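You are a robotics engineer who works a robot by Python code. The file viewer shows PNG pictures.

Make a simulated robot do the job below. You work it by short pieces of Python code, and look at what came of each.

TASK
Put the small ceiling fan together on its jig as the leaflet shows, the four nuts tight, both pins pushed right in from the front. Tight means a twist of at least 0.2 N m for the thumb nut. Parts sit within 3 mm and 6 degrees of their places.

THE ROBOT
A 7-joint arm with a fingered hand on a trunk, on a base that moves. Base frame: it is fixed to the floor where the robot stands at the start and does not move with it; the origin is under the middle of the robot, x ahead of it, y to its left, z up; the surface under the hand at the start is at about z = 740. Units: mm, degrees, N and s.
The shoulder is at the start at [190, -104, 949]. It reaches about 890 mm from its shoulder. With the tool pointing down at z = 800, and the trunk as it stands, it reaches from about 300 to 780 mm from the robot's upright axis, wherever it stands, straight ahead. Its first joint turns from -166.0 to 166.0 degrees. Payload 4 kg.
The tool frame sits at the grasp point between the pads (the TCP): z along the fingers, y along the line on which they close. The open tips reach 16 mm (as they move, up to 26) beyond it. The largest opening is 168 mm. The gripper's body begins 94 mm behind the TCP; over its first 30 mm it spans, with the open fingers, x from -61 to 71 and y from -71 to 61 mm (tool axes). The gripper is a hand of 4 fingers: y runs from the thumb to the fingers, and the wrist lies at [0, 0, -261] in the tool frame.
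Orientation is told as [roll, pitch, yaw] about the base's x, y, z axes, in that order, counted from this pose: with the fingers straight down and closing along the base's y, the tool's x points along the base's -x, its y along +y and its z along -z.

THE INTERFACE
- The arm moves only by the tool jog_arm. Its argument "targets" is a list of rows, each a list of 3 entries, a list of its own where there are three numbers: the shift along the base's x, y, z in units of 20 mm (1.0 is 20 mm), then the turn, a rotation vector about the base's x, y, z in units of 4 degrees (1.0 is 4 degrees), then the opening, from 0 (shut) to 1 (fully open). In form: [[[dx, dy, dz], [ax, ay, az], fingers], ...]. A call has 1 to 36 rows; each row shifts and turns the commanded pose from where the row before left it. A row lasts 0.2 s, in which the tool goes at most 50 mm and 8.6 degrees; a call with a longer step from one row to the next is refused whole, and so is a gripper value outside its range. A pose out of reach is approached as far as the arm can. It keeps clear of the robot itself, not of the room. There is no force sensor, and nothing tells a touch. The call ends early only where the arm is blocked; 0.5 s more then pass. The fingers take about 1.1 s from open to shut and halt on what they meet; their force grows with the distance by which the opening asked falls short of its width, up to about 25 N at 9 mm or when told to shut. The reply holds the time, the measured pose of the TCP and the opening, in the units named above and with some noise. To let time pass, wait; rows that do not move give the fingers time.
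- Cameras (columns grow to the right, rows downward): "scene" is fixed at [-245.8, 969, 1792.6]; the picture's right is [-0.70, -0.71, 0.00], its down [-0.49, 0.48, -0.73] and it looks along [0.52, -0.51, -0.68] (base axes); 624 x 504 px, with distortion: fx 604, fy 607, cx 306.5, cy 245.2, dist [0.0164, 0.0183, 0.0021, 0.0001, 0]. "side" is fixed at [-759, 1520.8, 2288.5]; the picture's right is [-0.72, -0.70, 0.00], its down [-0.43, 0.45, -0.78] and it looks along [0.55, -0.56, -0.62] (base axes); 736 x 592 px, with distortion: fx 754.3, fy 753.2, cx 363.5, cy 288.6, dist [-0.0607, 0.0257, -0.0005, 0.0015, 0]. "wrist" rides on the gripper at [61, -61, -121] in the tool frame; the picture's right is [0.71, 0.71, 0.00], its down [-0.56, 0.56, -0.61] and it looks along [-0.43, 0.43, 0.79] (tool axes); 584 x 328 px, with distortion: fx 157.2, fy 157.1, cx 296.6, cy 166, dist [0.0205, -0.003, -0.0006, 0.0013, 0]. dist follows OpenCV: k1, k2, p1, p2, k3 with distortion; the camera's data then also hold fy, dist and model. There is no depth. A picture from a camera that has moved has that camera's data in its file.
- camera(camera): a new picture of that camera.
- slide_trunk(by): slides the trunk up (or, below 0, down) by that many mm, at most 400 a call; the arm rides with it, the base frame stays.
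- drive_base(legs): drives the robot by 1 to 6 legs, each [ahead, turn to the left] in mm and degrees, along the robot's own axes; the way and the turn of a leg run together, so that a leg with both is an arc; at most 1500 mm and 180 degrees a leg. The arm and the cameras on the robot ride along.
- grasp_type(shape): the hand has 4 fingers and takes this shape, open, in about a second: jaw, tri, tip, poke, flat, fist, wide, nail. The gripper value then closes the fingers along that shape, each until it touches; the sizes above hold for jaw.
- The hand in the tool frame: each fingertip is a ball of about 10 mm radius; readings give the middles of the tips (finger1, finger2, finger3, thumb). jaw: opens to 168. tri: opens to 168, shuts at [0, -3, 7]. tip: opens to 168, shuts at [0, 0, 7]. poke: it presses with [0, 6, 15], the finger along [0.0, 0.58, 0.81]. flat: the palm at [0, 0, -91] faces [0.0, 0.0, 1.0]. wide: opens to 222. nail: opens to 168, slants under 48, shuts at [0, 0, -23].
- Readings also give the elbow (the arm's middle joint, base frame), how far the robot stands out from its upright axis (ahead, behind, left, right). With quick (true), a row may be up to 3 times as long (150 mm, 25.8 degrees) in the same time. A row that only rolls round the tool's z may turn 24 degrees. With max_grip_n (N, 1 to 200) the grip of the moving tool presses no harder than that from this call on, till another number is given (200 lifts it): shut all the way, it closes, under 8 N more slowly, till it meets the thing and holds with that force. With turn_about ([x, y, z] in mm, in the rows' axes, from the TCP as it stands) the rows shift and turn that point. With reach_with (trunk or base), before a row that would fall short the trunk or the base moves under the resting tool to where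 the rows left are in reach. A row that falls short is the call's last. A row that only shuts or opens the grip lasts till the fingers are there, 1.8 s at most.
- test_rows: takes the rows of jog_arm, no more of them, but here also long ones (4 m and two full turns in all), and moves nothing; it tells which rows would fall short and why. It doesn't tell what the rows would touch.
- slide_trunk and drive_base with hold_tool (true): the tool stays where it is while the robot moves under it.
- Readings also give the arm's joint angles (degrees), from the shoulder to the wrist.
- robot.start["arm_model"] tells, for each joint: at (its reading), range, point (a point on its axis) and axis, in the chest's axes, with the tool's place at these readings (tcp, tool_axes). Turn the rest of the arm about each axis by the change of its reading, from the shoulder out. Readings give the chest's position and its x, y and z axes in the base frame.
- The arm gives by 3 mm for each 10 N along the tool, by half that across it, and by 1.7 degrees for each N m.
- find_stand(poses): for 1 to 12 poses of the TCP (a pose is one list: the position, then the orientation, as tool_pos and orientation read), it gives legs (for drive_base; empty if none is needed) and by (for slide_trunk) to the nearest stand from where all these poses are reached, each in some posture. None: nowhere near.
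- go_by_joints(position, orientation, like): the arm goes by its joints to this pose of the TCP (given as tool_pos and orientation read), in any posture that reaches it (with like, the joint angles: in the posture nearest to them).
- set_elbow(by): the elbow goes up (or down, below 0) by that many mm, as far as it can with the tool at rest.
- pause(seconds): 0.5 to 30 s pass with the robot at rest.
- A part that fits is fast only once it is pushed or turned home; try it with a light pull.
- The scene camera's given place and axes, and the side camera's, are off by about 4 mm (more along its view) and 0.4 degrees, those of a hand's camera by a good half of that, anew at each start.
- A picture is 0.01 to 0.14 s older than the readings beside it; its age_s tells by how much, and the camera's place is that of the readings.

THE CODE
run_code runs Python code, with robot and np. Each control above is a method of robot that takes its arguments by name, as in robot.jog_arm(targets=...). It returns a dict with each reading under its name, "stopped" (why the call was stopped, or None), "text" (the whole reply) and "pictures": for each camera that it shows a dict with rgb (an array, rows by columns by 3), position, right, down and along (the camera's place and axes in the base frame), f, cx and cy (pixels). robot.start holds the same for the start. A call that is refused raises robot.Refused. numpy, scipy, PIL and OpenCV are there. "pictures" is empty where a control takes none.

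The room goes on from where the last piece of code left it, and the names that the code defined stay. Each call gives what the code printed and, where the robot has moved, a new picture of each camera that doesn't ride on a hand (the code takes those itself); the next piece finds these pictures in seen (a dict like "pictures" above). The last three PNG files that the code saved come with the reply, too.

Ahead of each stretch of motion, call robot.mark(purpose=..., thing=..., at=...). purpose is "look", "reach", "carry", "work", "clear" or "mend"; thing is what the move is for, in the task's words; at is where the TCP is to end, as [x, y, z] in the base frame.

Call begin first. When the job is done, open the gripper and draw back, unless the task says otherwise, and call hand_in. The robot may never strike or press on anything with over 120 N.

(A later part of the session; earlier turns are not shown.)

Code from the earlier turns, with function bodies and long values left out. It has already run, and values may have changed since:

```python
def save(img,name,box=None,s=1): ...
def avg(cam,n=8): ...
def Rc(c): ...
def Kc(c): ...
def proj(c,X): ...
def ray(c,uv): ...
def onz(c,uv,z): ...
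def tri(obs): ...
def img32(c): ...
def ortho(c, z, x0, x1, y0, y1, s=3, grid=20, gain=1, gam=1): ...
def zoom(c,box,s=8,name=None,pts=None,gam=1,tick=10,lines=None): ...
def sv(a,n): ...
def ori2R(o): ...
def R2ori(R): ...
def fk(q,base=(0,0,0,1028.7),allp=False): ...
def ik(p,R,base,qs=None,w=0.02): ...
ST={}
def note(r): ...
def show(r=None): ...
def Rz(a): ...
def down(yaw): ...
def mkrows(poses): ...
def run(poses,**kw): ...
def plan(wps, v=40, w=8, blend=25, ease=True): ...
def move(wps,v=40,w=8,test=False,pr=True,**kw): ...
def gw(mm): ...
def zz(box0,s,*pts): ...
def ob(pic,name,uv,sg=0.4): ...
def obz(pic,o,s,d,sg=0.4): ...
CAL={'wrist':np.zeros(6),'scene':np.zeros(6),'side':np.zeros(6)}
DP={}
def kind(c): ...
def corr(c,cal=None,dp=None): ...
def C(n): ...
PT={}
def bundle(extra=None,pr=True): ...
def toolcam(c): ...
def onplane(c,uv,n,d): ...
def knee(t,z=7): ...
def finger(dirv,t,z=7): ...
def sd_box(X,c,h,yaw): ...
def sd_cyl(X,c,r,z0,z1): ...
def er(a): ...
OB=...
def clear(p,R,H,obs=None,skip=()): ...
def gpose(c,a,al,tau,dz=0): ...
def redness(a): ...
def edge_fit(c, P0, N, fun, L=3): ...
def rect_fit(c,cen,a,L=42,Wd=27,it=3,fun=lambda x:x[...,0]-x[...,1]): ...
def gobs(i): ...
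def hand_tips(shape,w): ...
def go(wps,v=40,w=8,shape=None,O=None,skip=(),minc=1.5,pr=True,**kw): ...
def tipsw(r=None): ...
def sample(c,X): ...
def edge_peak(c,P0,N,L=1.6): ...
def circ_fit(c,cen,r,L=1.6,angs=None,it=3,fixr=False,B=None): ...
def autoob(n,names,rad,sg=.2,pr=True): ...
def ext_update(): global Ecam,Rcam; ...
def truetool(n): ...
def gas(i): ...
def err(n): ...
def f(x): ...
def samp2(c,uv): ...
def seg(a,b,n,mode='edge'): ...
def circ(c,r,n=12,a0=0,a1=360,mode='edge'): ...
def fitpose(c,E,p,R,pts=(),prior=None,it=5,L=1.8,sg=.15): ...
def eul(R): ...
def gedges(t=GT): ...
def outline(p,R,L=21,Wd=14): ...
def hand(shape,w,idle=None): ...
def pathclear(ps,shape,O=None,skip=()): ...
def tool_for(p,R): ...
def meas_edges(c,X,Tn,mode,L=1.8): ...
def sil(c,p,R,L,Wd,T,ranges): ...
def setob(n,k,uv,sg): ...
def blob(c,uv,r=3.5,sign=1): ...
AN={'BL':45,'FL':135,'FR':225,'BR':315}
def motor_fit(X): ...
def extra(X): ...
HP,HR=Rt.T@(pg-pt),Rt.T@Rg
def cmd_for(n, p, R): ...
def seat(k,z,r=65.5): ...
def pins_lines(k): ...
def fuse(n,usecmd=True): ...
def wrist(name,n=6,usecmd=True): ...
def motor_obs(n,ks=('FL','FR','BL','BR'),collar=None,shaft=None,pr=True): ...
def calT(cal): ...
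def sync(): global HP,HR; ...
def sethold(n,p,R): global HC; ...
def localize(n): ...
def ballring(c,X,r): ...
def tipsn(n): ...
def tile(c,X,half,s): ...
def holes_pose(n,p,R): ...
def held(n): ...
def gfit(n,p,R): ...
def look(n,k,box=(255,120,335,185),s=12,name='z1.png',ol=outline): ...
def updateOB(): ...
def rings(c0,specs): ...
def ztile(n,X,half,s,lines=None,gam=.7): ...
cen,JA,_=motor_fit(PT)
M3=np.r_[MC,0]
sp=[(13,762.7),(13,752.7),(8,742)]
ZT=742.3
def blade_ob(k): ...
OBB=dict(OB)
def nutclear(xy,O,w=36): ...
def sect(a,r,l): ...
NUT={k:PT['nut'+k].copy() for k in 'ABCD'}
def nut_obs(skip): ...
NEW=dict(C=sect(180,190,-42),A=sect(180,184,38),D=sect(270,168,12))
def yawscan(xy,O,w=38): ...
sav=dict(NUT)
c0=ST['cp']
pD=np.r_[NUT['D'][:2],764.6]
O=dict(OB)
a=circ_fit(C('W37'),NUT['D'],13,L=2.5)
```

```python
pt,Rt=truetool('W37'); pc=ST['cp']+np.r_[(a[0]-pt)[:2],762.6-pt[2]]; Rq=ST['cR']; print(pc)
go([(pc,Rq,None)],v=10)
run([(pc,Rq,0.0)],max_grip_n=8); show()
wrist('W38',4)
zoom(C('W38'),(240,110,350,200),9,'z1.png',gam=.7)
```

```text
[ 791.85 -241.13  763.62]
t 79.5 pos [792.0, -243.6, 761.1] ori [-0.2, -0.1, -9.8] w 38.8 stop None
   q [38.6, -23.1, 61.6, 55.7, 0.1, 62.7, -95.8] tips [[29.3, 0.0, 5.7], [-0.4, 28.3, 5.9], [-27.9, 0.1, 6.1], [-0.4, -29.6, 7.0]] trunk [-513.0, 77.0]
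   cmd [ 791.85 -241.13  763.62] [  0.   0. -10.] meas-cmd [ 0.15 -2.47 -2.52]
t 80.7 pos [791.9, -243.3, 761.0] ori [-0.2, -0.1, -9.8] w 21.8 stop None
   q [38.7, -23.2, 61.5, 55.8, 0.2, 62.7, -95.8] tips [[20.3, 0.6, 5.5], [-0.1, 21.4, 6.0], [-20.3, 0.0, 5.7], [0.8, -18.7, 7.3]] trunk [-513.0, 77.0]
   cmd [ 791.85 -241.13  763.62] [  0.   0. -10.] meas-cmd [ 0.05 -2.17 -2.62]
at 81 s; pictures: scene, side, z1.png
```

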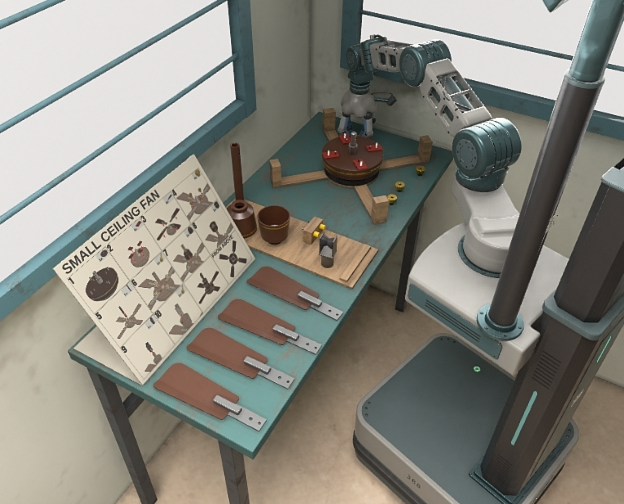

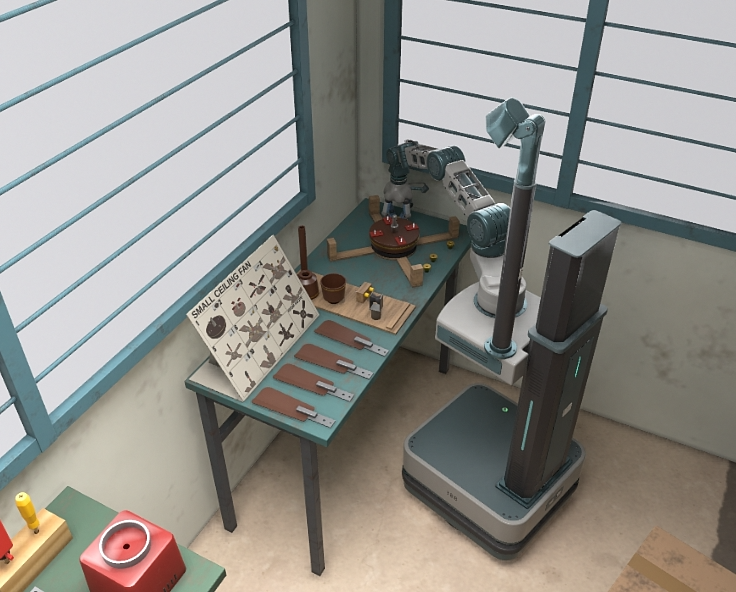

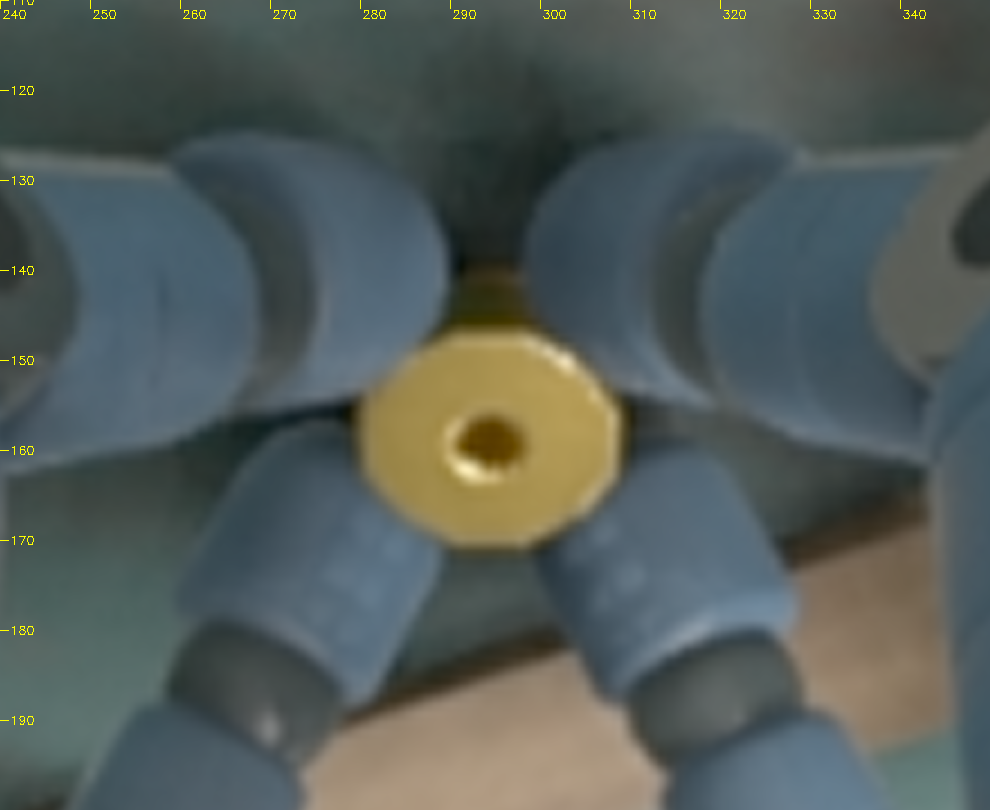

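```python
pn=np.r_[NEW['D'][:2],pc[2]-0.3]
robot.mark(purpose='carry',thing='thumb nut (out of the way of a blade)',at=pn.round(1).tolist())
ST['held']=24
go([(pc+[-1,-1,6],None,None),(pn+[2,2,6],down(-20),None),(pn,None,None)],v=[6,22,4],shape='jaw',O=O,skip=('table',))
run([(pn,ST['cR'],gw(38))]); show(); ST['held']=None
wrist('W39',4); a=circ_fit(C('W39'),np.r_[pn[:2],762.6],13,L=2.5); print(a); NUT['D']=a[0]
pA=np.r_[NUT['A'][:2],763.6]
robot.mark(purpose='reach',thing='thumb nut (in the way of a blade)',at=pA.round(1).tolist())
O=dict(OB); O.update(nut_obs('A'))
go([(pn+[0,0,30],None,None),(pn+[-30,5,80],None,None),(pA+[20,0,85],None,None),(pA+[0,0,60],None,None),(pA+[0,0,24],None,None)],v=[20,35,45,30,25],shape='jaw',O=O,skip=('table',),minc=.5)
wrist('W40',6); a=circ_fit(C('W40'),NUT['A'],13,L=2.5); print(a,a[0]-NUT['A'])
sv(np.hstack([zoom(C('W39'),(240,110,350,200),8,gam=.7),zoom(C('W40'),(240,110,350,200),8,lines=rings(a[0],sp),gam=.7)]),'z1.png')
```

```text
clearance (np.float64(15.6), 'motor', 0)
t 82.2 pos [758.2, -281.4, 761.3] ori [-0.2, 0.0, -19.9] w 21.6 stop None
   q [45.4, -26.9, 57.8, 63.0, 0.3, 59.1, -88.9] tips [[20.0, -0.2, 7.9], [-0.1, 21.4, 6.0], [-20.3, 0.0, 5.7], [0.8, -18.7, 7.3]] trunk [-513.0, 77.0]
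   cmd [ 758.7  -279.2   763.32] [  0.   0. -20.] meas-cmd [-0.5  -2.2  -2.02]
t 83.2 pos [758.3, -281.4, 761.2] ori [-0.3, 0.0, -19.8] w 37.6 stop None
   q [45.4, -26.9, 57.9, 62.9, 0.3, 59.1, -88.9] tips [[27.4, 0.1, 7.9], [-0.3, 28.8, 7.0], [-27.9, 0.2, 6.3], [0.9, -28.1, 7.0]] trunk [-513.0, 77.0]
   cmd [ 758.7  -279.2   763.32] [  0.   0. -20.] meas-cmd [-0.4  -2.2  -2.12]
(array([ 759.5, -278.8,  762.6]), np.float64(13.459725583968147), np.float64(0.16086187693183734))
clearance (np.float64(5.3), 'nutD', 0)
t 85.8 pos [551.2, -255.1, 785.6] ori [-0.2, 0.1, -19.8] w 37.4 stop None
   q [67.1, -49.8, 24.1, 119.1, 0.2, 36.8, -87.6] tips [[29.2, 0.0, 7.8], [0.3, 28.4, 7.0], [-27.7, 0.1, 6.5], [0.9, -28.1, 7.0]] trunk [-513.0, 77.0]
   cmd [ 551.51 -255.43  787.6 ] [  0.   0. -20.] meas-cmd [-0.31  0.33 -2.  ]
(array([ 551.97, -255.71,  762.57]), np.float64(13.395978633931376), np.float64(0.2858319965475734)) [ 0.46 -0.28  0.  ]
at 86 s; pictures: scene, side, z1.png
```

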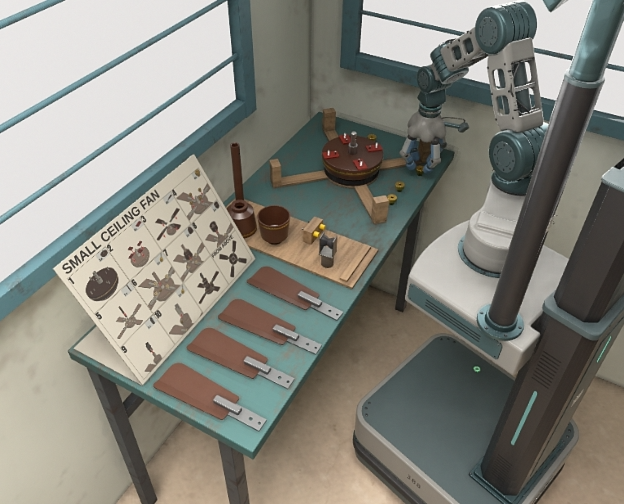

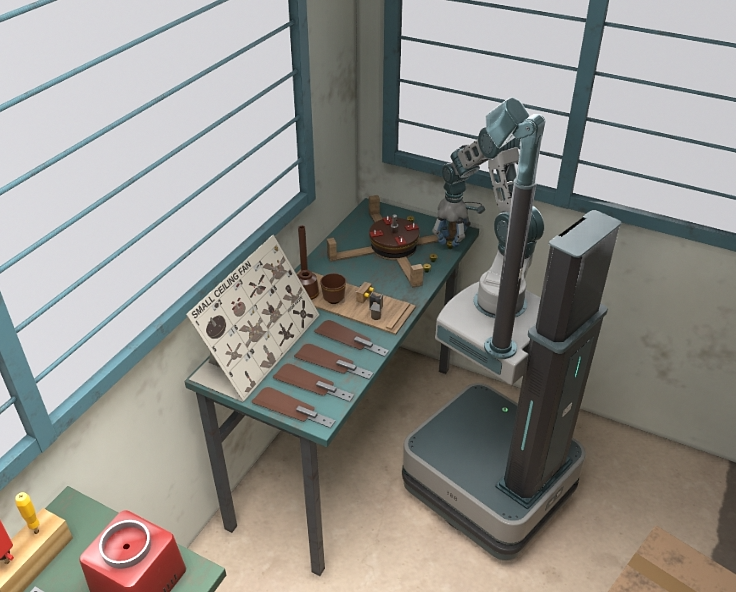

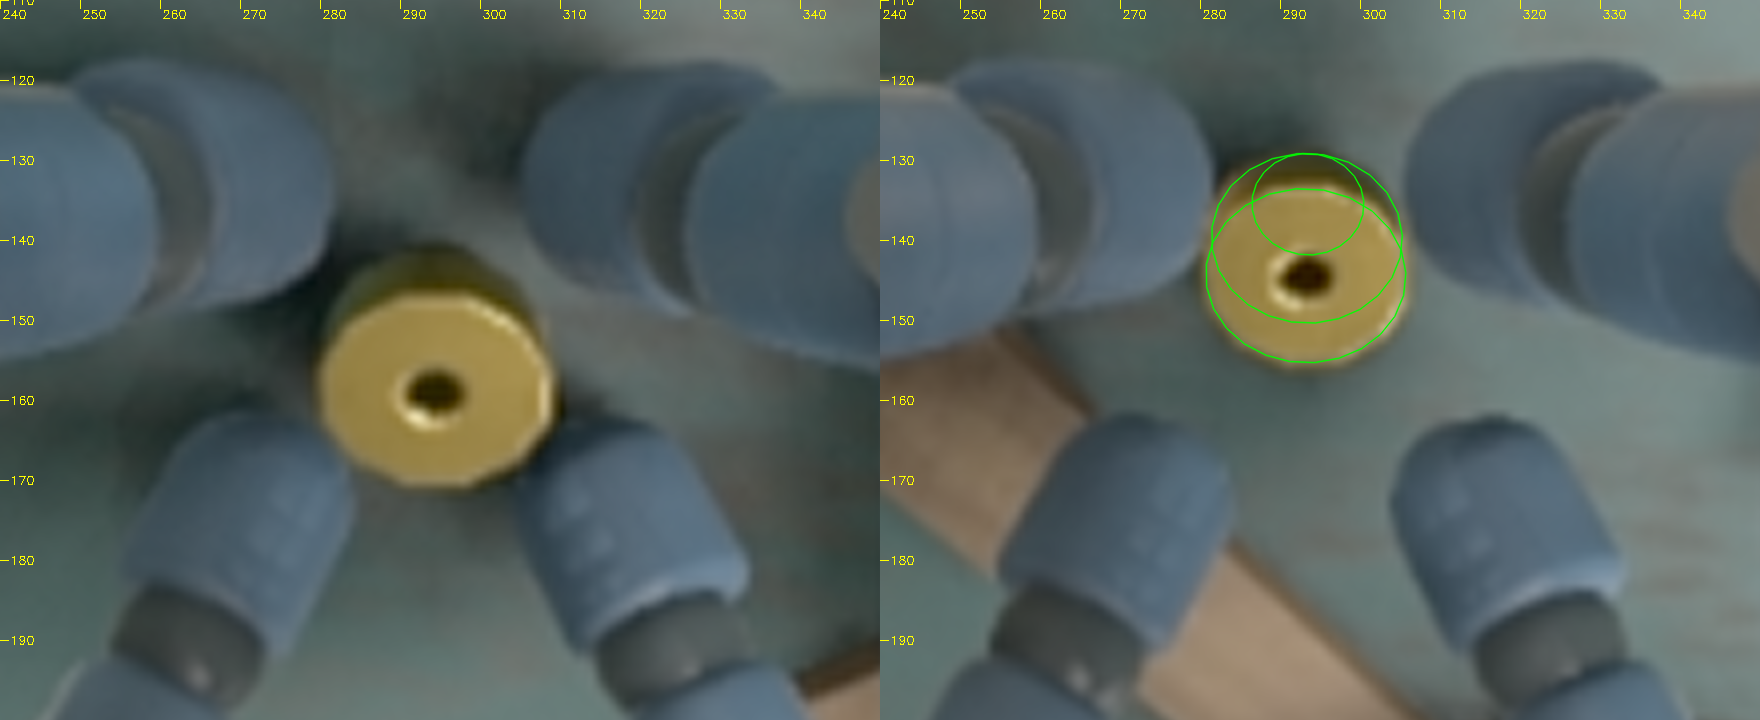

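```python
def grab_nut(n,k,f=8,z=763.0):
    a=circ_fit(C(n),NUT[k],13,L=2.5); pt,Rt=truetool(n); pc=ST['cp']+np.r_[(a[0]-pt)[:2],z-pt[2]]
    go([(pc,None,None)],v=10,pr=False); run([(pc,ST['cR'],0.0)],max_grip_n=f); show(); ST['held']=24
    if not 18<ST['r']['grip_width']<28: raise RuntimeError('bad grip')
    return pc
pc=grab_nut('W40','A')
pn=np.r_[NEW['A'][:2],pc[2]-0.2]
robot.mark(purpose='carry',thing='thumb nut (out of the way of a blade)',at=pn.round(1).tolist())
go([(pc+[-1,1,6],None,None),(pn+[1,-2,6],down(-50),None),(pn,None,None)],v=[6,22,4],shape='jaw',O=O,skip=('table',))
run([(pn,ST['cR'],gw(38))]); show(); ST['held']=None
wrist('W41',4); a=circ_fit(C('W41'),np.r_[pn[:2],762.6],13,L=2.5); print(a); NUT['A']=a[0]
pC=np.r_[NUT['C'][:2],763.6]
robot.mark(purpose='reach',thing='thumb nut (in the way of a blade)',at=pC.round(1).tolist())
O=dict(OB); O.update(nut_obs('C'))
go([(pn+[0,0,30],None,None),(pn+[-3,25,42],None,None),(pC+[0,-15,42],down(-22),None),(pC+[0,0,24],None,None)],v=[20,30,35,20],shape='jaw',O=O,skip=('table',),minc=.5)
wrist('W42',6); a=circ_fit(C('W42'),NUT['C'],13,L=2.5); print(a,a[0]-NUT['C'])
sv(np.hstack([zoom(C('W41'),(240,110,350,200),8,gam=.7),zoom(C('W42'),(240,110,350,200),8,lines=rings(a[0],sp),gam=.7)]),'z1.png')
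```

```text
t 88.3 pos [551.5, -257.5, 764.9] ori [-0.2, 0.0, -19.8] w 19.9 stop None
   q [67.0, -49.4, 27.9, 119.1, 0.2, 32.9, -87.9] tips [[19.0, -1.1, 7.4], [-0.8, 20.4, 6.9], [-19.4, -0.3, 5.2], [-0.2, -18.7, 6.6]] trunk [-513.0, 77.0]
   cmd [ 551.63 -256.21  763.89] [  0.   0. -20.] meas-cmd [-0.13 -1.29  1.01]
clearance (np.float64(17.5), 'nutB', 20)
t 90.3 pos [533.8, -211.7, 763.8] ori [-0.2, -0.1, -49.6] w 21.1 stop None
   q [61.8, -49.3, 22.3, 129.3, 0.2, 28.5, -52.8] tips [[19.0, -1.1, 7.4], [-0.8, 20.4, 6.9], [-20.1, -0.4, 6.5], [-0.2, -18.7, 6.6]] trunk [-513.0, 77.0]
   cmd [ 533.66 -210.84  763.69] [  0.   0. -50.] meas-cmd [ 0.14 -0.86  0.11]
t 91.4 pos [533.9, -211.7, 764.0] ori [-0.2, -0.1, -49.6] w 37.8 stop None
   q [61.8, -49.3, 22.2, 129.3, 0.2, 28.5, -52.8] tips [[29.1, 0.0, 7.4], [0.3, 28.4, 6.3], [-27.4, 0.0, 6.5], [0.7, -28.2, 6.9]] trunk [-513.0, 77.0]
   cmd [ 533.66 -210.84  763.69] [  0.   0. -50.] meas-cmd [ 0.24 -0.86  0.31]
(array([ 535.4 , -211.46,  762.6 ]), np.float64(13.403154910576442), np.float64(0.2375128943355816))
clearance (np.float64(4.3), 'nutA', 0)
t 93.5 pos [522.0, -94.6, 788.3] ori [-0.1, 0.2, -22.3] w 37.8 stop None
   q [52.7, -61.1, 11.9, 138.3, 0.0, 30.0, -59.3] tips [[29.1, 0.0, 7.4], [0.3, 28.4, 6.3], [-27.4, 0.0, 6.5], [0.7, -28.2, 6.9]] trunk [-513.0, 77.0]
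   cmd [522.27 -93.51 787.6 ] [  0.   0. -22.] meas-cmd [-0.27 -1.09  0.7 ]
(array([522.78, -94.08, 762.61]), np.float64(13.368134611830424), np.float64(0.20086847442333455)) [ 0.52 -0.57  0.  ]
at 94 s; pictures: scene, side, z1.png
```

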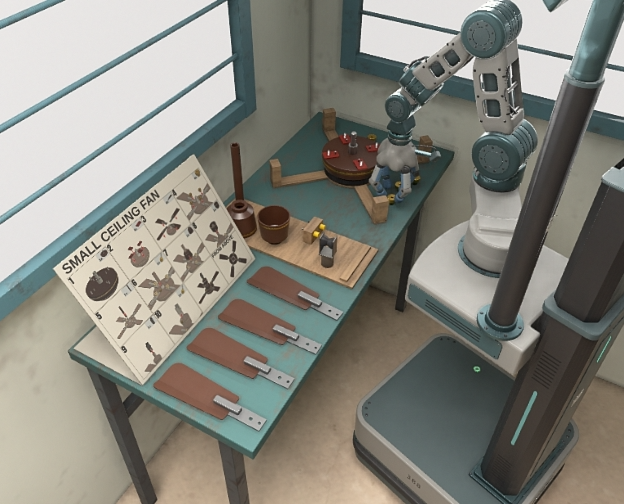

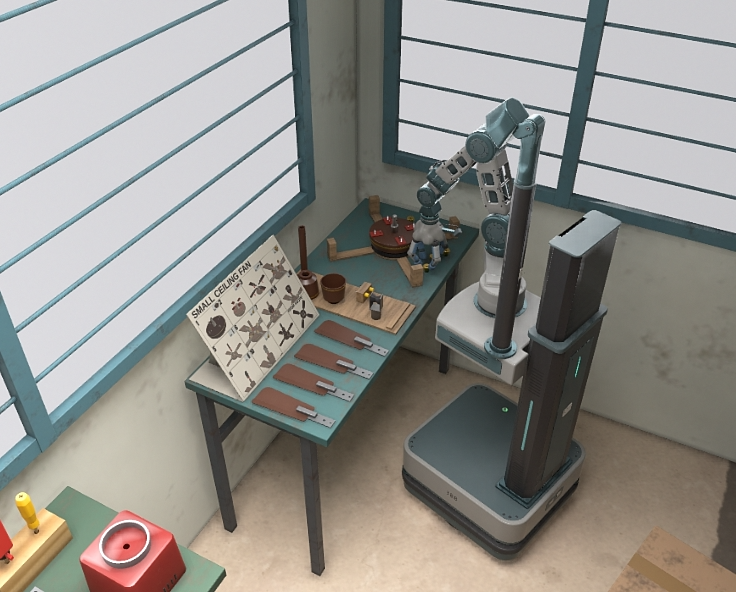

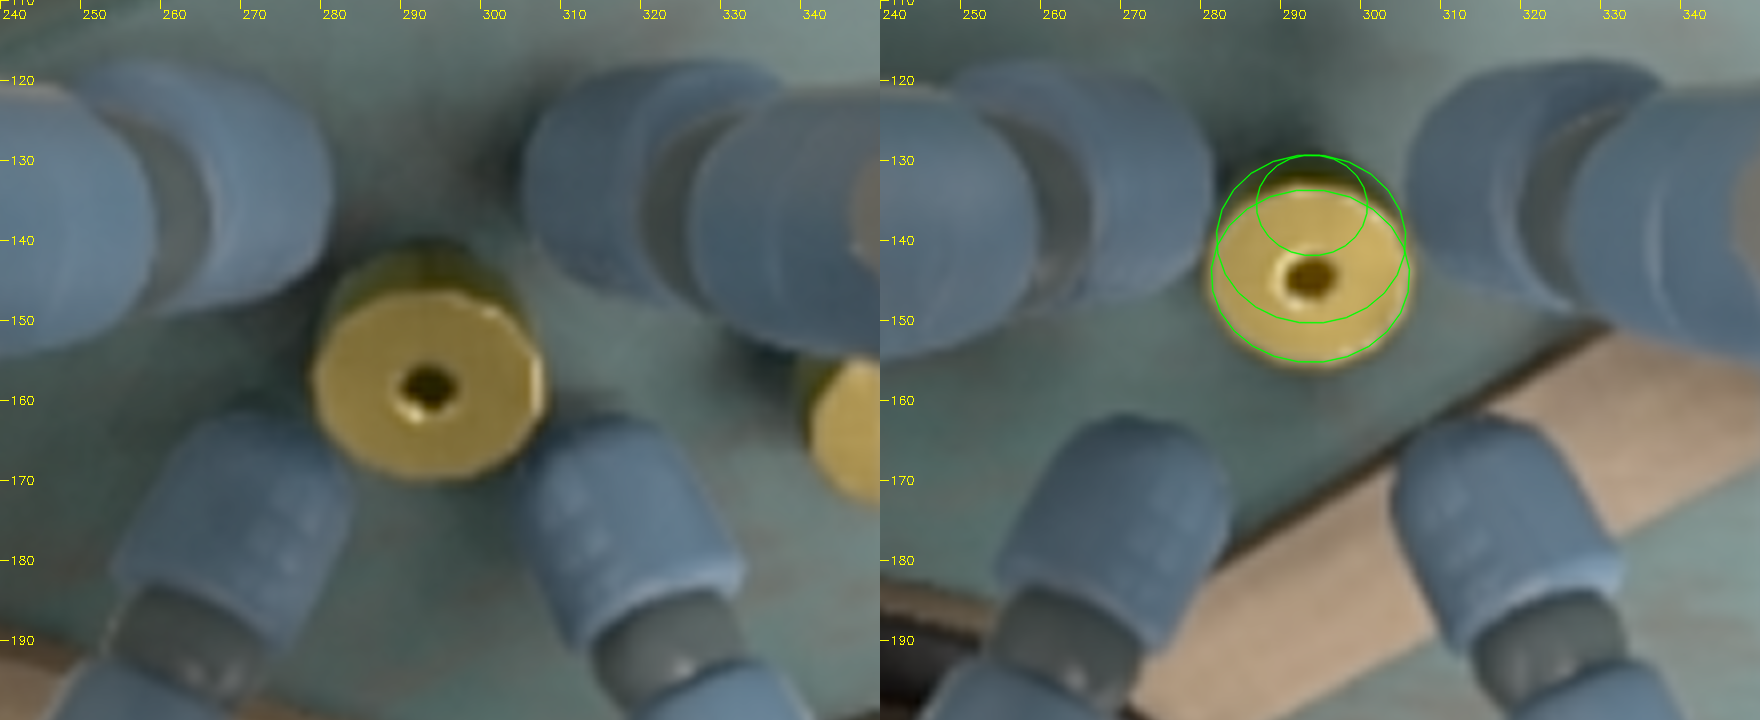

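```python
OB['cupU']=lambda X:sd_cyl(X,np.array([638,240]),42,740,825); OB['cupL']=lambda X:sd_cyl(X,np.array([722,272]),42,740,835); OB['rod']=lambda X:sd_cyl(X,np.array([798,232]),18,740,955)
cS=C('S0')
lb=onz(cS,[(45+487/5-.4,145+1200/5-.4),(45+1052/5-.4,145+572/5-.4)],ZT); print('leaflet foot',lb)
LD=(lb[1]-lb[0])/np.linalg.norm(lb[1]-lb[0]); LN=np.array([-LD[1],LD[0],0])
for uv,b in (((45+40/5-.4,145+620/5-.4),lb[0]),((45+745/5-.4,145+45/5-.4),lb[1])):
    X=onplane(cS,uv,LD,LD@b); print('top',X,(X-b)@LN,X[2]-ZT)
O=dict(OB); O.update(nut_obs('C'))
pc=grab_nut('W42','C')
pn=np.r_[NEW['C'][:2],pc[2]-0.1]
robot.mark(purpose='carry',thing='thumb nut (out of the way of a blade)',at=pn.round(1).tolist())
go([(pc+[0,0,30],None,None),(pc+[25,25,72],None,None),(pn+[-20,-10,72],down(-33),None),(pn+[0,0,25],None,None),(pn+[0,0,6],None,None),(pn,None,None)],v=[15,30,40,30,15,4],shape='jaw',O=O,skip=('table',))
run([(pn,ST['cR'],gw(38))]); show(); ST['held']=None
wrist('W43',4); a=circ_fit(C('W43'),np.r_[pn[:2],762.6],13,L=2.5); print(a); NUT['C']=a[0]
BH={1:((1291,386),(1343,413)),2:((1135,620),(1192,646)),3:((939,853),(998,883)),4:((737,1141),(798,1173))}
BE={1:((1384,398),(1338,455),(1066,272),(1091,245)),2:((1235,626),(1190,691),(889,510),(917,481)),3:((1047,863),(999,934),(686,735),(712,702)),4:((851,1153),(796,1230),(474,1009),(501,975))}
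BL={}
for i in BH:
    s_,d_=onz(cS,zz((145,255),7,*BH[i]),745.6); e=onz(cS,zz((145,255),7,*BE[i][2:]),755.5).mean(0); v=e-d_; BL[i]=(s_,np.degrees(np.arctan2(v[1],v[0]))); print(i,BL[i],np.linalg.norm(v[:2]))
zoom(C('W43'),(240,110,350,200),6,'z1.png',gam=.7)
```

```text
leaflet foot [[495.8  724.45 742.3 ]
 [614.28 320.65 742.3 ]]
top [ 641.2   767.11 1002.4 ] 151.5350069674794 260.0978503537733
top [ 757.71  362.74 1005.73] 149.4759063581703 263.42857845446315
t 95.7 pos [522.5, -94.8, 762.0] ori [-0.1, 0.1, -22.3] w 21.9 stop None
   q [56.0, -65.2, 18.3, 136.4, 0.0, 25.4, -58.5] tips [[19.1, 0.3, 6.8], [0.3, 19.9, 5.7], [-19.2, -0.2, 5.5], [-1.3, -18.6, 5.8]] trunk [-513.0, 77.0]
   cmd [522.76 -93.46 762.73] [  0.   0. -22.] meas-cmd [-0.26 -1.34 -0.73]
clearance (np.float64(13.7), 'arm1', 0)
t 98.8 pos [651.1, 40.7, 762.7] ori [0.2, 0.0, -32.8] w 21.7 stop None
   q [36.1, -57.4, 33.5, 108.7, -0.1, 37.6, -35.9] tips [[20.3, 0.5, 6.7], [0.3, 19.9, 5.7], [-19.7, 0.5, 7.4], [0.0, -20.4, 5.6]] trunk [-513.0, 77.0]
   cmd [650.32  41.18 762.63] [  0.   0. -33.] meas-cmd [ 0.78 -0.48  0.07]
t 99.8 pos [651.2, 40.8, 762.6] ori [0.2, 0.0, -32.8] w 37.4 stop None
   q [36.1, -57.4, 33.6, 108.7, -0.1, 37.6, -35.9] tips [[29.0, 0.2, 7.8], [0.4, 27.9, 6.3], [-28.3, 0.4, 7.1], [-0.2, -29.1, 7.4]] trunk [-513.0, 77.0]
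   cmd [650.32  41.18 762.63] [  0.   0. -33.] meas-cmd [ 0.88 -0.38 -0.03]
(array([651.55,  40.66, 762.6 ]), np.float64(13.344185551489014), np.float64(0.1857891656157432))
1 (array([366.46, 308.12, 745.6 ]), np.float64(11.970280927466183)) 104.22003343381422
2 (array([333.64, 410.68, 745.6 ]), np.float64(16.70653704456234)) 104.15941821333422
3 (array([312.5 , 511.58, 745.6 ]), np.float64(16.594406652606388)) 104.40516355298841
4 (array([281.3 , 615.46, 745.6 ]), np.float64(16.61330122755133)) 104.13290171688703
at 100 s; pictures: scene, side, z1.png
```

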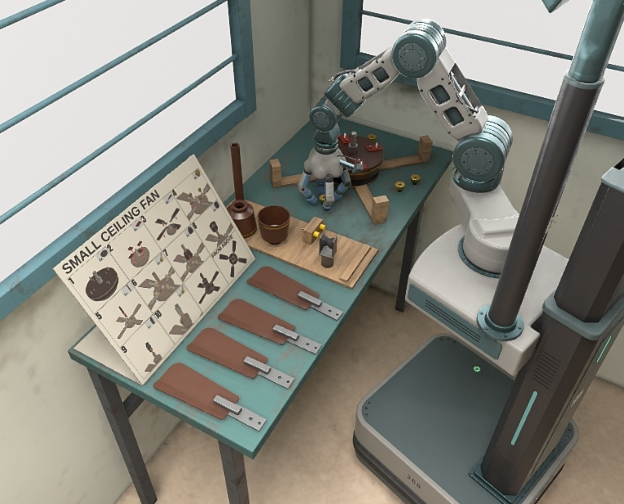

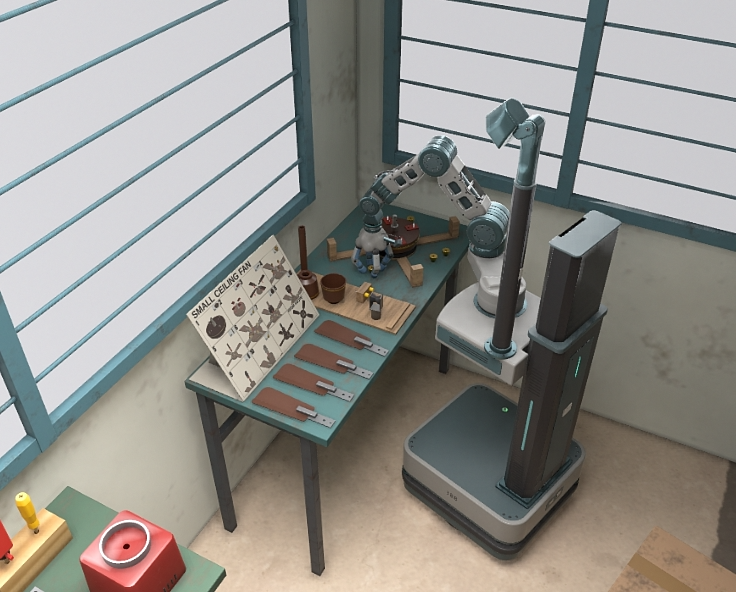

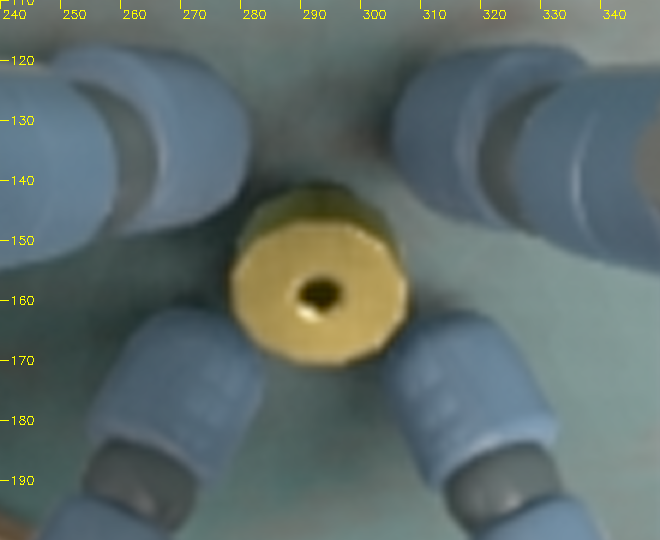

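```python
def sd_leaf(X):
    up=LN*np.sin(np.radians(30))+np.array([0,0,np.cos(np.radians(30))]); n=np.cross(LD,up); c=(lb[0]+lb[1])/2+150*up
    q=np.abs((X-c)@np.array([LD,up,n]).T)-[212,152,4]; return np.linalg.norm(np.maximum(q,0),axis=1)+np.minimum(q.max(1),0)
OB['leaflet']=sd_leaf
OB['wallB']=lambda X:262-(X-M3)@er(JA); OB['wallR']=lambda X:350+(X-M3)@er(JA+90)
def bpose(i,along=56,z=760): s_,a=BL[i]; return np.r_[(s_+along*er(a))[:2],z],down(a-45)
pb,Rb=bpose(1)
robot.mark(purpose='reach',thing='blade',at=pb.round(1).tolist())
O=dict(OB); O.update(nut_obs('')); c0=ST['cp']
go([(c0+[0,0,40],None,None),(c0+[-35,35,105],Rb,gw(42)),(pb+[25,-45,112],None,None),(pb+[0,0,75],None,None),(pb+[0,0,24],None,None)],v=[25,40,48,40,25],shape='jaw',O=O,skip=('table',))
wrist('W44',8)
zoom(C('W44'),(190,20,400,240),6,'z1.png',gam=.8,pts=[BL[1][0],BL[1][0]-20*er(BL[1][1])])
```

```text
clearance (np.float64(4.6), 'nutC', 0)
t 103.0 pos [421.9, 318.3, 782.2] ori [0.1, 0.0, -32.8] w 40.5 stop None
   q [7.3, -81.9, 26.6, 115.9, 0.2, 37.3, 17.3] tips [[30.1, -0.7, 7.4], [-0.4, 29.7, 7.3], [-29.2, -0.2, 6.4], [0.0, -30.1, 7.2]] trunk [-513.0, 77.0]
   cmd [421.24 319.74 784.  ] [  0.     0.   -33.03] meas-cmd [ 0.66 -1.44 -1.8 ]
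at 103 s; pictures: scene, side, z1.png
```

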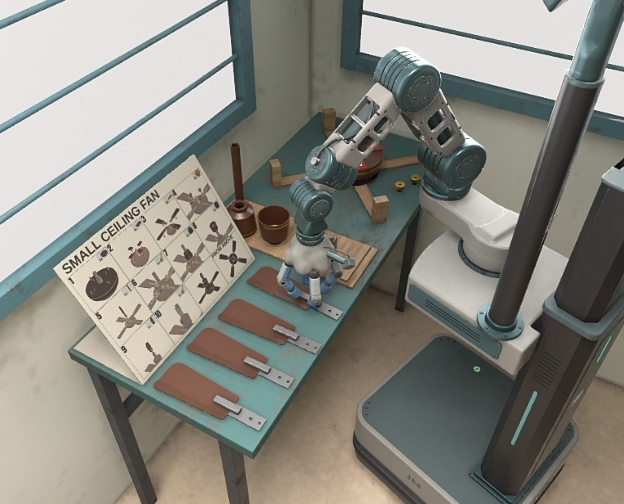

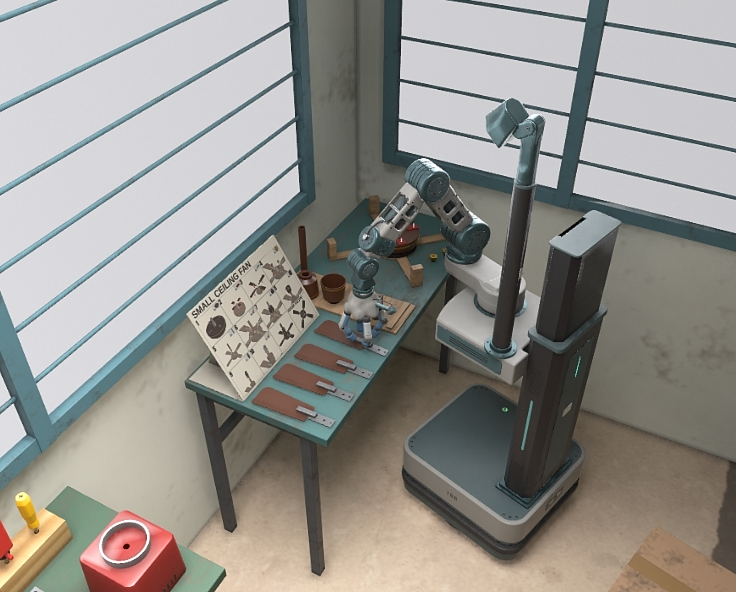

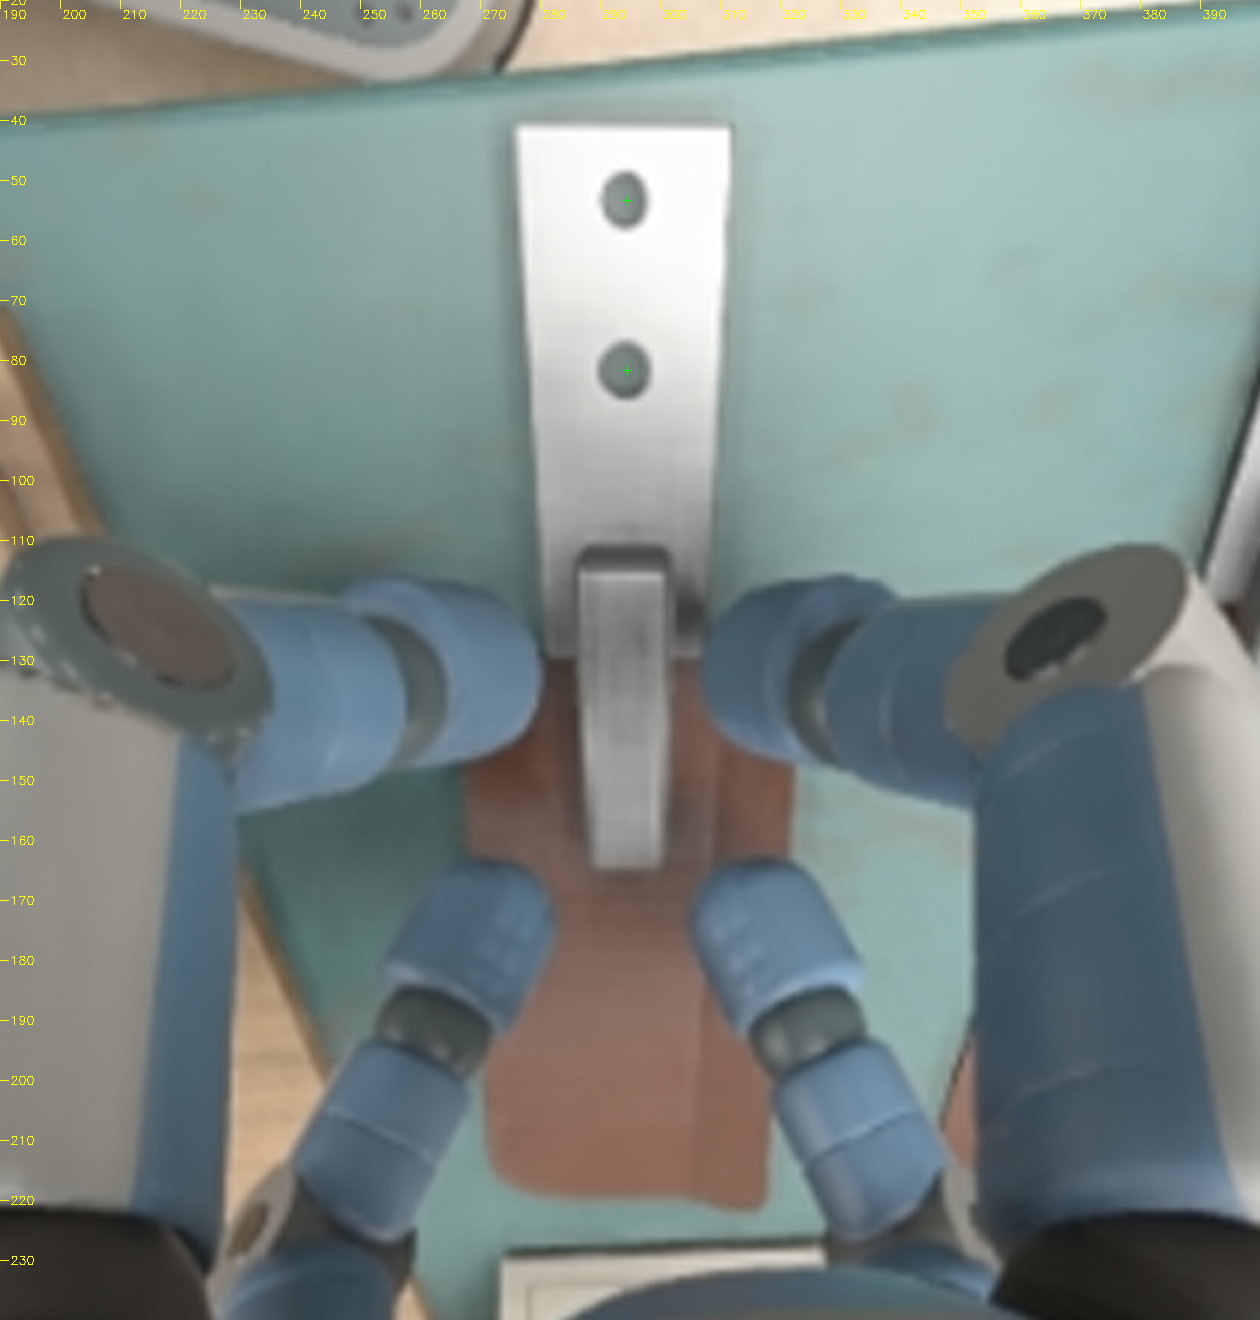

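```python
PT['b1s']=BL[1][0].copy(); PT['b1d']=BL[1][0]-20*er(BL[1][1])
obz('S0',(145,255),7,dict(b1s=(1291,386),b1d=(1343,413)),.3)
autoob('W44',['b1s','b1d'],[3.6,2.7],.15); autoob('W22',['b1s','b1d','b2s','b2d'],[3.6,2.7,3.6,2.7],.25)
extra1=extra
def extra(X):
    r=list(extra1(X)); zs=np.array([X[k][2] for k in X if k[0]=='b' and k[1] in '1234' and k[2] in 'sd']); r+=list((zs-zs.mean())/.15)
    for i in '1234':
        if 'b%sd'%i in X: r.append((np.linalg.norm(X['b%ss'%i]-X['b%sd'%i])-20)/.1)
    return np.array(r)
bundle(extra,pr=False); print(CAL['wrist'],[PT[k] for k in('b1s','b1d','b2s')],DP['W44'],err('W44'))
c=C('W44'); ZI=PT['b1s'][2]; d=PT['b1s']-PT['b1d']; a=np.degrees(np.arctan2(d[1],d[0]))
L=lambda uv,z:((onz(c,uv,z)-PT['b1s'])@Rz(a)).round(2)
print('a',a,'iron',L((275.8,40.8),ZI),L((311.7,41),ZI),L((280.3,129.5),ZI),'rib foot',L((294,111),ZI))
for h in (8,9,10,11,12): print(h,'rib top',L((286.5,115.3),ZI+h),L((301.2,115.3),ZI+h),L((288.7,164.7),ZI+h),L((300.3,164.7),ZI+h))
print('crease',L((309.3,150),ZI),L((306,215),ZI),'right edge',L((267.3,152),ZI),L((270.7,205),ZI),'tip',L((294,219.5),ZI))
for h in (0,3,5,7): print('flap',h,L((322.3,152),ZI+h),L((318.2,212),ZI+h))
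def blade_lines(p,R,h=10):
    o=[np.array([[43,-14,0],[-28,-14,0],[-28,14,0],[43,14,0]]),np.array([[25,-7,h],[85,-7,h],[85,7,h],[25,7,h],[25,-7,h]])]+[np.array([[x,0,0]+r*er(a) for a in range(0,361,20)]) for x,r in((0,3.6),(-20,2.7))]
    return [x@R.T+p for x in o]
d2=PT['b2s']-PT['b2d']; R2_=Rz(np.degrees(np.arctan2(d2[1],d2[0])))
foot=[np.array([[25,-7,0],[85,-7,0],[85,7,0]])@R2_.T+PT['b2s']]
sv(np.hstack([zoom(C('W22'),(475,85,565,175),9,gam=.8,lines=blade_lines(PT['b2s'],R2_)+foot),zoom(C('W22'),(475,85,565,175),9,gam=.8)]),'z1.png')
```

```text
W44 b1s [ 0.17 -0.3 ] 3.82 0.1
W44 b1d [ 0.13 -0.36] 3.08 0.06
W22 b1s [0.32 0.25] 3.56 0.1
W22 b1d [0.33 0.26] 2.8 0.1
W22 b2s [0.12 0.35] 3.45 0.14
W22 b2d [0.13 0.34] 2.8 0.09
[ 1.82 -0.38  3.63  0.38 -0.36  0.09] [array([366.64, 308.05, 745.87]), array([347.09, 303.85, 745.87]), array([333.68, 410.52, 745.87])] [ 0.06  0.2  -0.01 -0.01  0.   -0.  ] [ 0.5  -0.22 -1.08]
a 12.112872059143745 iron [-27.62 -13.9    0.  ] [-27.64  13.54   0.  ] [ 45.09 -14.75   0.  ] rib foot [25.52 -0.16  0.  ]
8 rib top [26.81 -7.21  8.  ] [26.76  6.71  8.  ] [86.13 -6.61  8.  ] [86.11  7.12  8.  ]
9 rib top [26.44 -7.15  9.  ] [26.39  6.67  9.  ] [85.35 -6.56  9.  ] [85.33  7.08  9.  ]
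10 rib top [26.06 -7.09 10.  ] [26.01  6.64 10.  ] [84.57 -6.5  10.  ] [84.55  7.04 10.  ]
11 rib top [25.69 -7.03 11.  ] [25.64  6.6  11.  ] [83.79 -6.45 11.  ] [83.77  7.   11.  ]
12 rib top [25.31 -6.98 12.  ] [25.26  6.56 12.  ] [83.01 -6.4  12.  ] [82.99  6.96 12.  ]
crease [70.65 17.45  0.  ] [198.71  19.11   0.  ] right edge [ 73.54 -31.64   0.  ] [172.23 -37.13   0.  ] tip [211.77  -0.95   0.  ]
flap 0 [73.4  32.86  0.  ] [190.4   38.69   0.  ]
flap 3 [71.42 32.25  3.  ] [186.16  37.96   3.  ]
flap 5 [70.11 31.84  5.  ] [183.33  37.48   5.  ]
flap 7 [68.79 31.43  7.  ] [180.51  37.     7.  ]
at 103 s; pictures: z1.png
```

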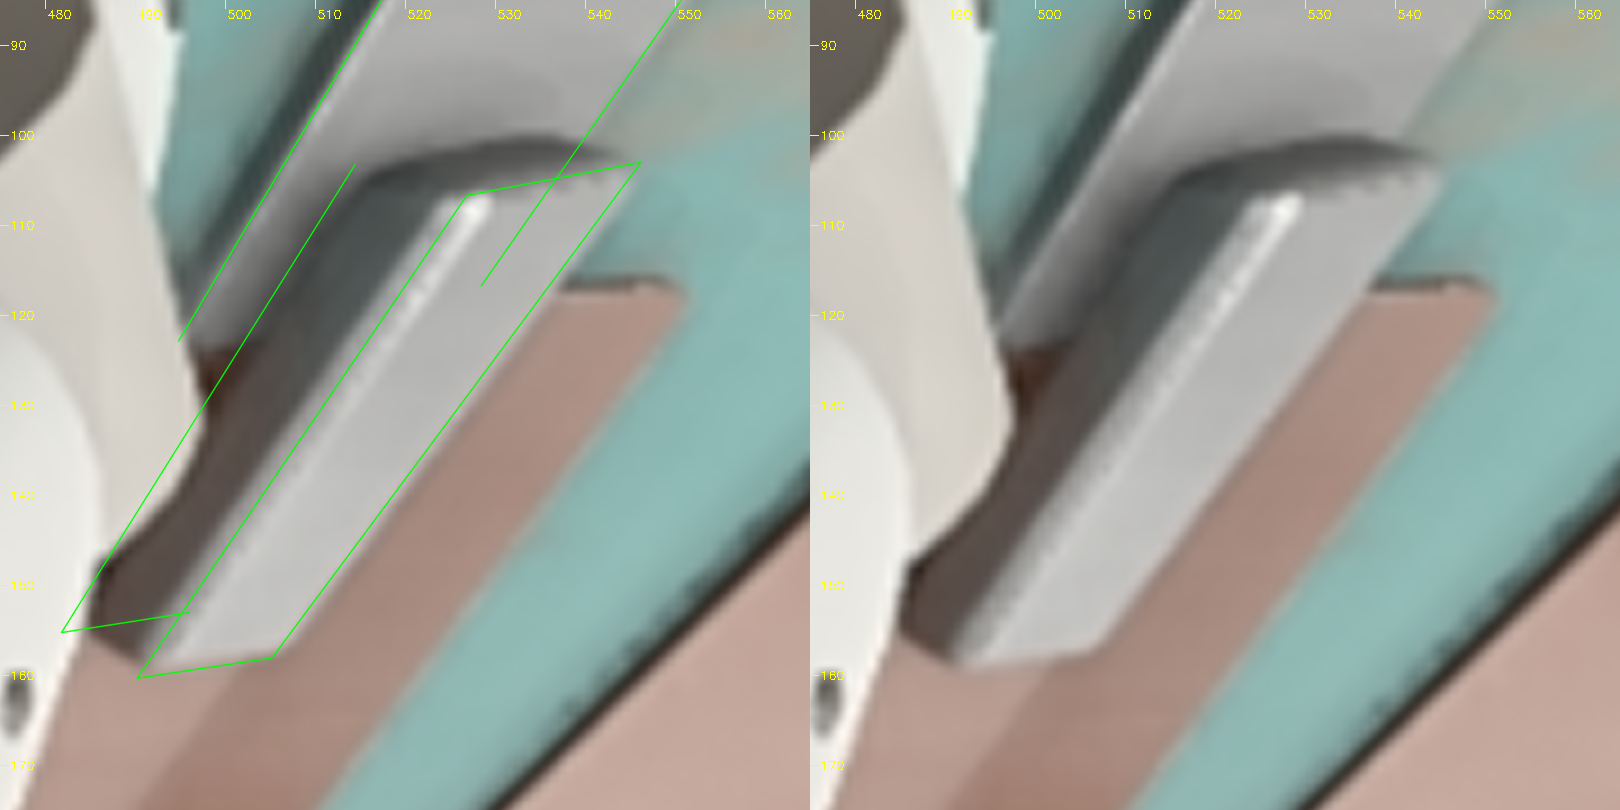

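```python
def blade_pose(n,p,R,pr=True,k=1):
    c=C(n); a_=circ_fit(c,p+R@[-20,0,0],2.9,L=2,B=R.T[:2]); b_=circ_fit(c,p,3.7,L=2,B=R.T[:2])
    d=R.T@(b_[0]-a_[0]); da=np.degrees(np.arctan2(d[1],d[0])); R2=R@Rz(da); p2=(a_[0]+b_[0])/2+R2@[10,0,0]
    E=seg((-24,13.8,0),(22,13.8,0),12,'lin')+seg((-24,-13.8,0),(22,-13.8,0),12,'lin')
    X=np.array([e[0] for e in E]); Tn=np.array([e[1] for e in E]); q,nn=meas_edges(c,X@R2.T+p2,Tn@R2.T,['edge']*24,2.5)
    Y=np.array([R2.T@(onplane(c,qq,R2[:,2],R2[:,2]@p2)-p2) for qq in q]); f1=np.polyfit(Y[:12,0],Y[:12,1],1); f2=np.polyfit(Y[12:,0],Y[12:,1],1)
    da2=np.degrees((f1[0]+f2[0])/2); R3=R2@Rz(da2*.8); p3=(a_[0]+b_[0])/2+R3@[10,0,0]
    if pr: print('  blade',n,'spacing %.2f'%np.linalg.norm(d),'width %.2f'%(f1[1]-f2[1]),'mid %.2f'%((f1[1]+f2[1])/2),'shift',R.T@(p3-p),'turn %.2f %.2f'%(da,da2),'r',round(a_[1],2),round(b_[1],2),round(a_[2],2),round(b_[2],2))
    return p3,R3
pB,RB=blade_pose('W44',PT['b1s'],Rz(a))
tp=np.r_[(pB+RB@[59,0,0])[:2],760.3]; pc,Rq=cmd_for('W44',tp,down(eul(RB)[2]-45)); Rq=down(R2ori(Rq)[2]); print(pc)
go([(pc+[0,0,10],Rq,gw(36)),(pc,None,None)],v=[10,5])
wrist('W45',6); blade_pose('W45',pB,RB)
run([(pc,Rq,0.0)],max_grip_n=12); show()
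wrist('W46',6); pB2,RB2=blade_pose('W46',pB,RB); sethold('W46',pB2,RB2); print(HP)
sv(np.hstack([zoom(C('W45'),(240,30,350,200),6,gam=.8),zoom(C('W46'),(240,30,350,200),6,gam=.8,lines=blade_lines(pB2,RB2))]),'z1.png')
```

```text
blade W44 spacing 20.01 width 27.51 mid -0.09 shift [0. 0. 0.] turn 0.03 0.01 r 3.08 3.81 0.06 0.1
[423.82 320.69 761.38]
t 104.3 pos [424.2, 321.3, 761.3] ori [0.6, 0.1, -32.8] w 34.7 stop None
   q [7.2, -81.4, 29.8, 115.9, 0.2, 33.8, 16.9] tips [[26.4, -0.1, 6.7], [-0.3, 27.1, 5.6], [-28.0, 0.0, 7.2], [0.1, -29.0, 6.7]] trunk [-513.0, 77.0]
   cmd [423.82 320.69 761.38] [  0.     0.   -33.07] meas-cmd [ 0.38  0.61 -0.08]
  blade W45 spacing 19.79 width 27.09 mid -0.15 shift [-0.19  0.33  0.  ] turn 0.02 -0.22 r 3.08 3.74 0.05 0.05
t 105.2 pos [423.2, 320.1, 761.5] ori [0.2, -0.1, -32.7] w 25.2 stop None
   q [7.2, -81.4, 29.9, 116.0, 0.0, 33.9, 16.9] tips [[23.0, 0.1, 6.6], [-0.3, 22.3, 6.9], [-19.8, -0.2, 5.5], [0.1, -21.0, 5.9]] trunk [-513.0, 77.0]
   cmd [423.82 320.69 761.38] [  0.     0.   -33.07] meas-cmd [-0.62 -0.59  0.12]
  blade W46 spacing 19.89 width 27.26 mid -0.12 shift [0.37 0.68 0.  ] turn -0.48 -0.26 r 3.07 3.75 0.06 0.08
[ 41.67 -40.35  15.4 ]
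at 105 s; pictures: scene, side, z1.png
```

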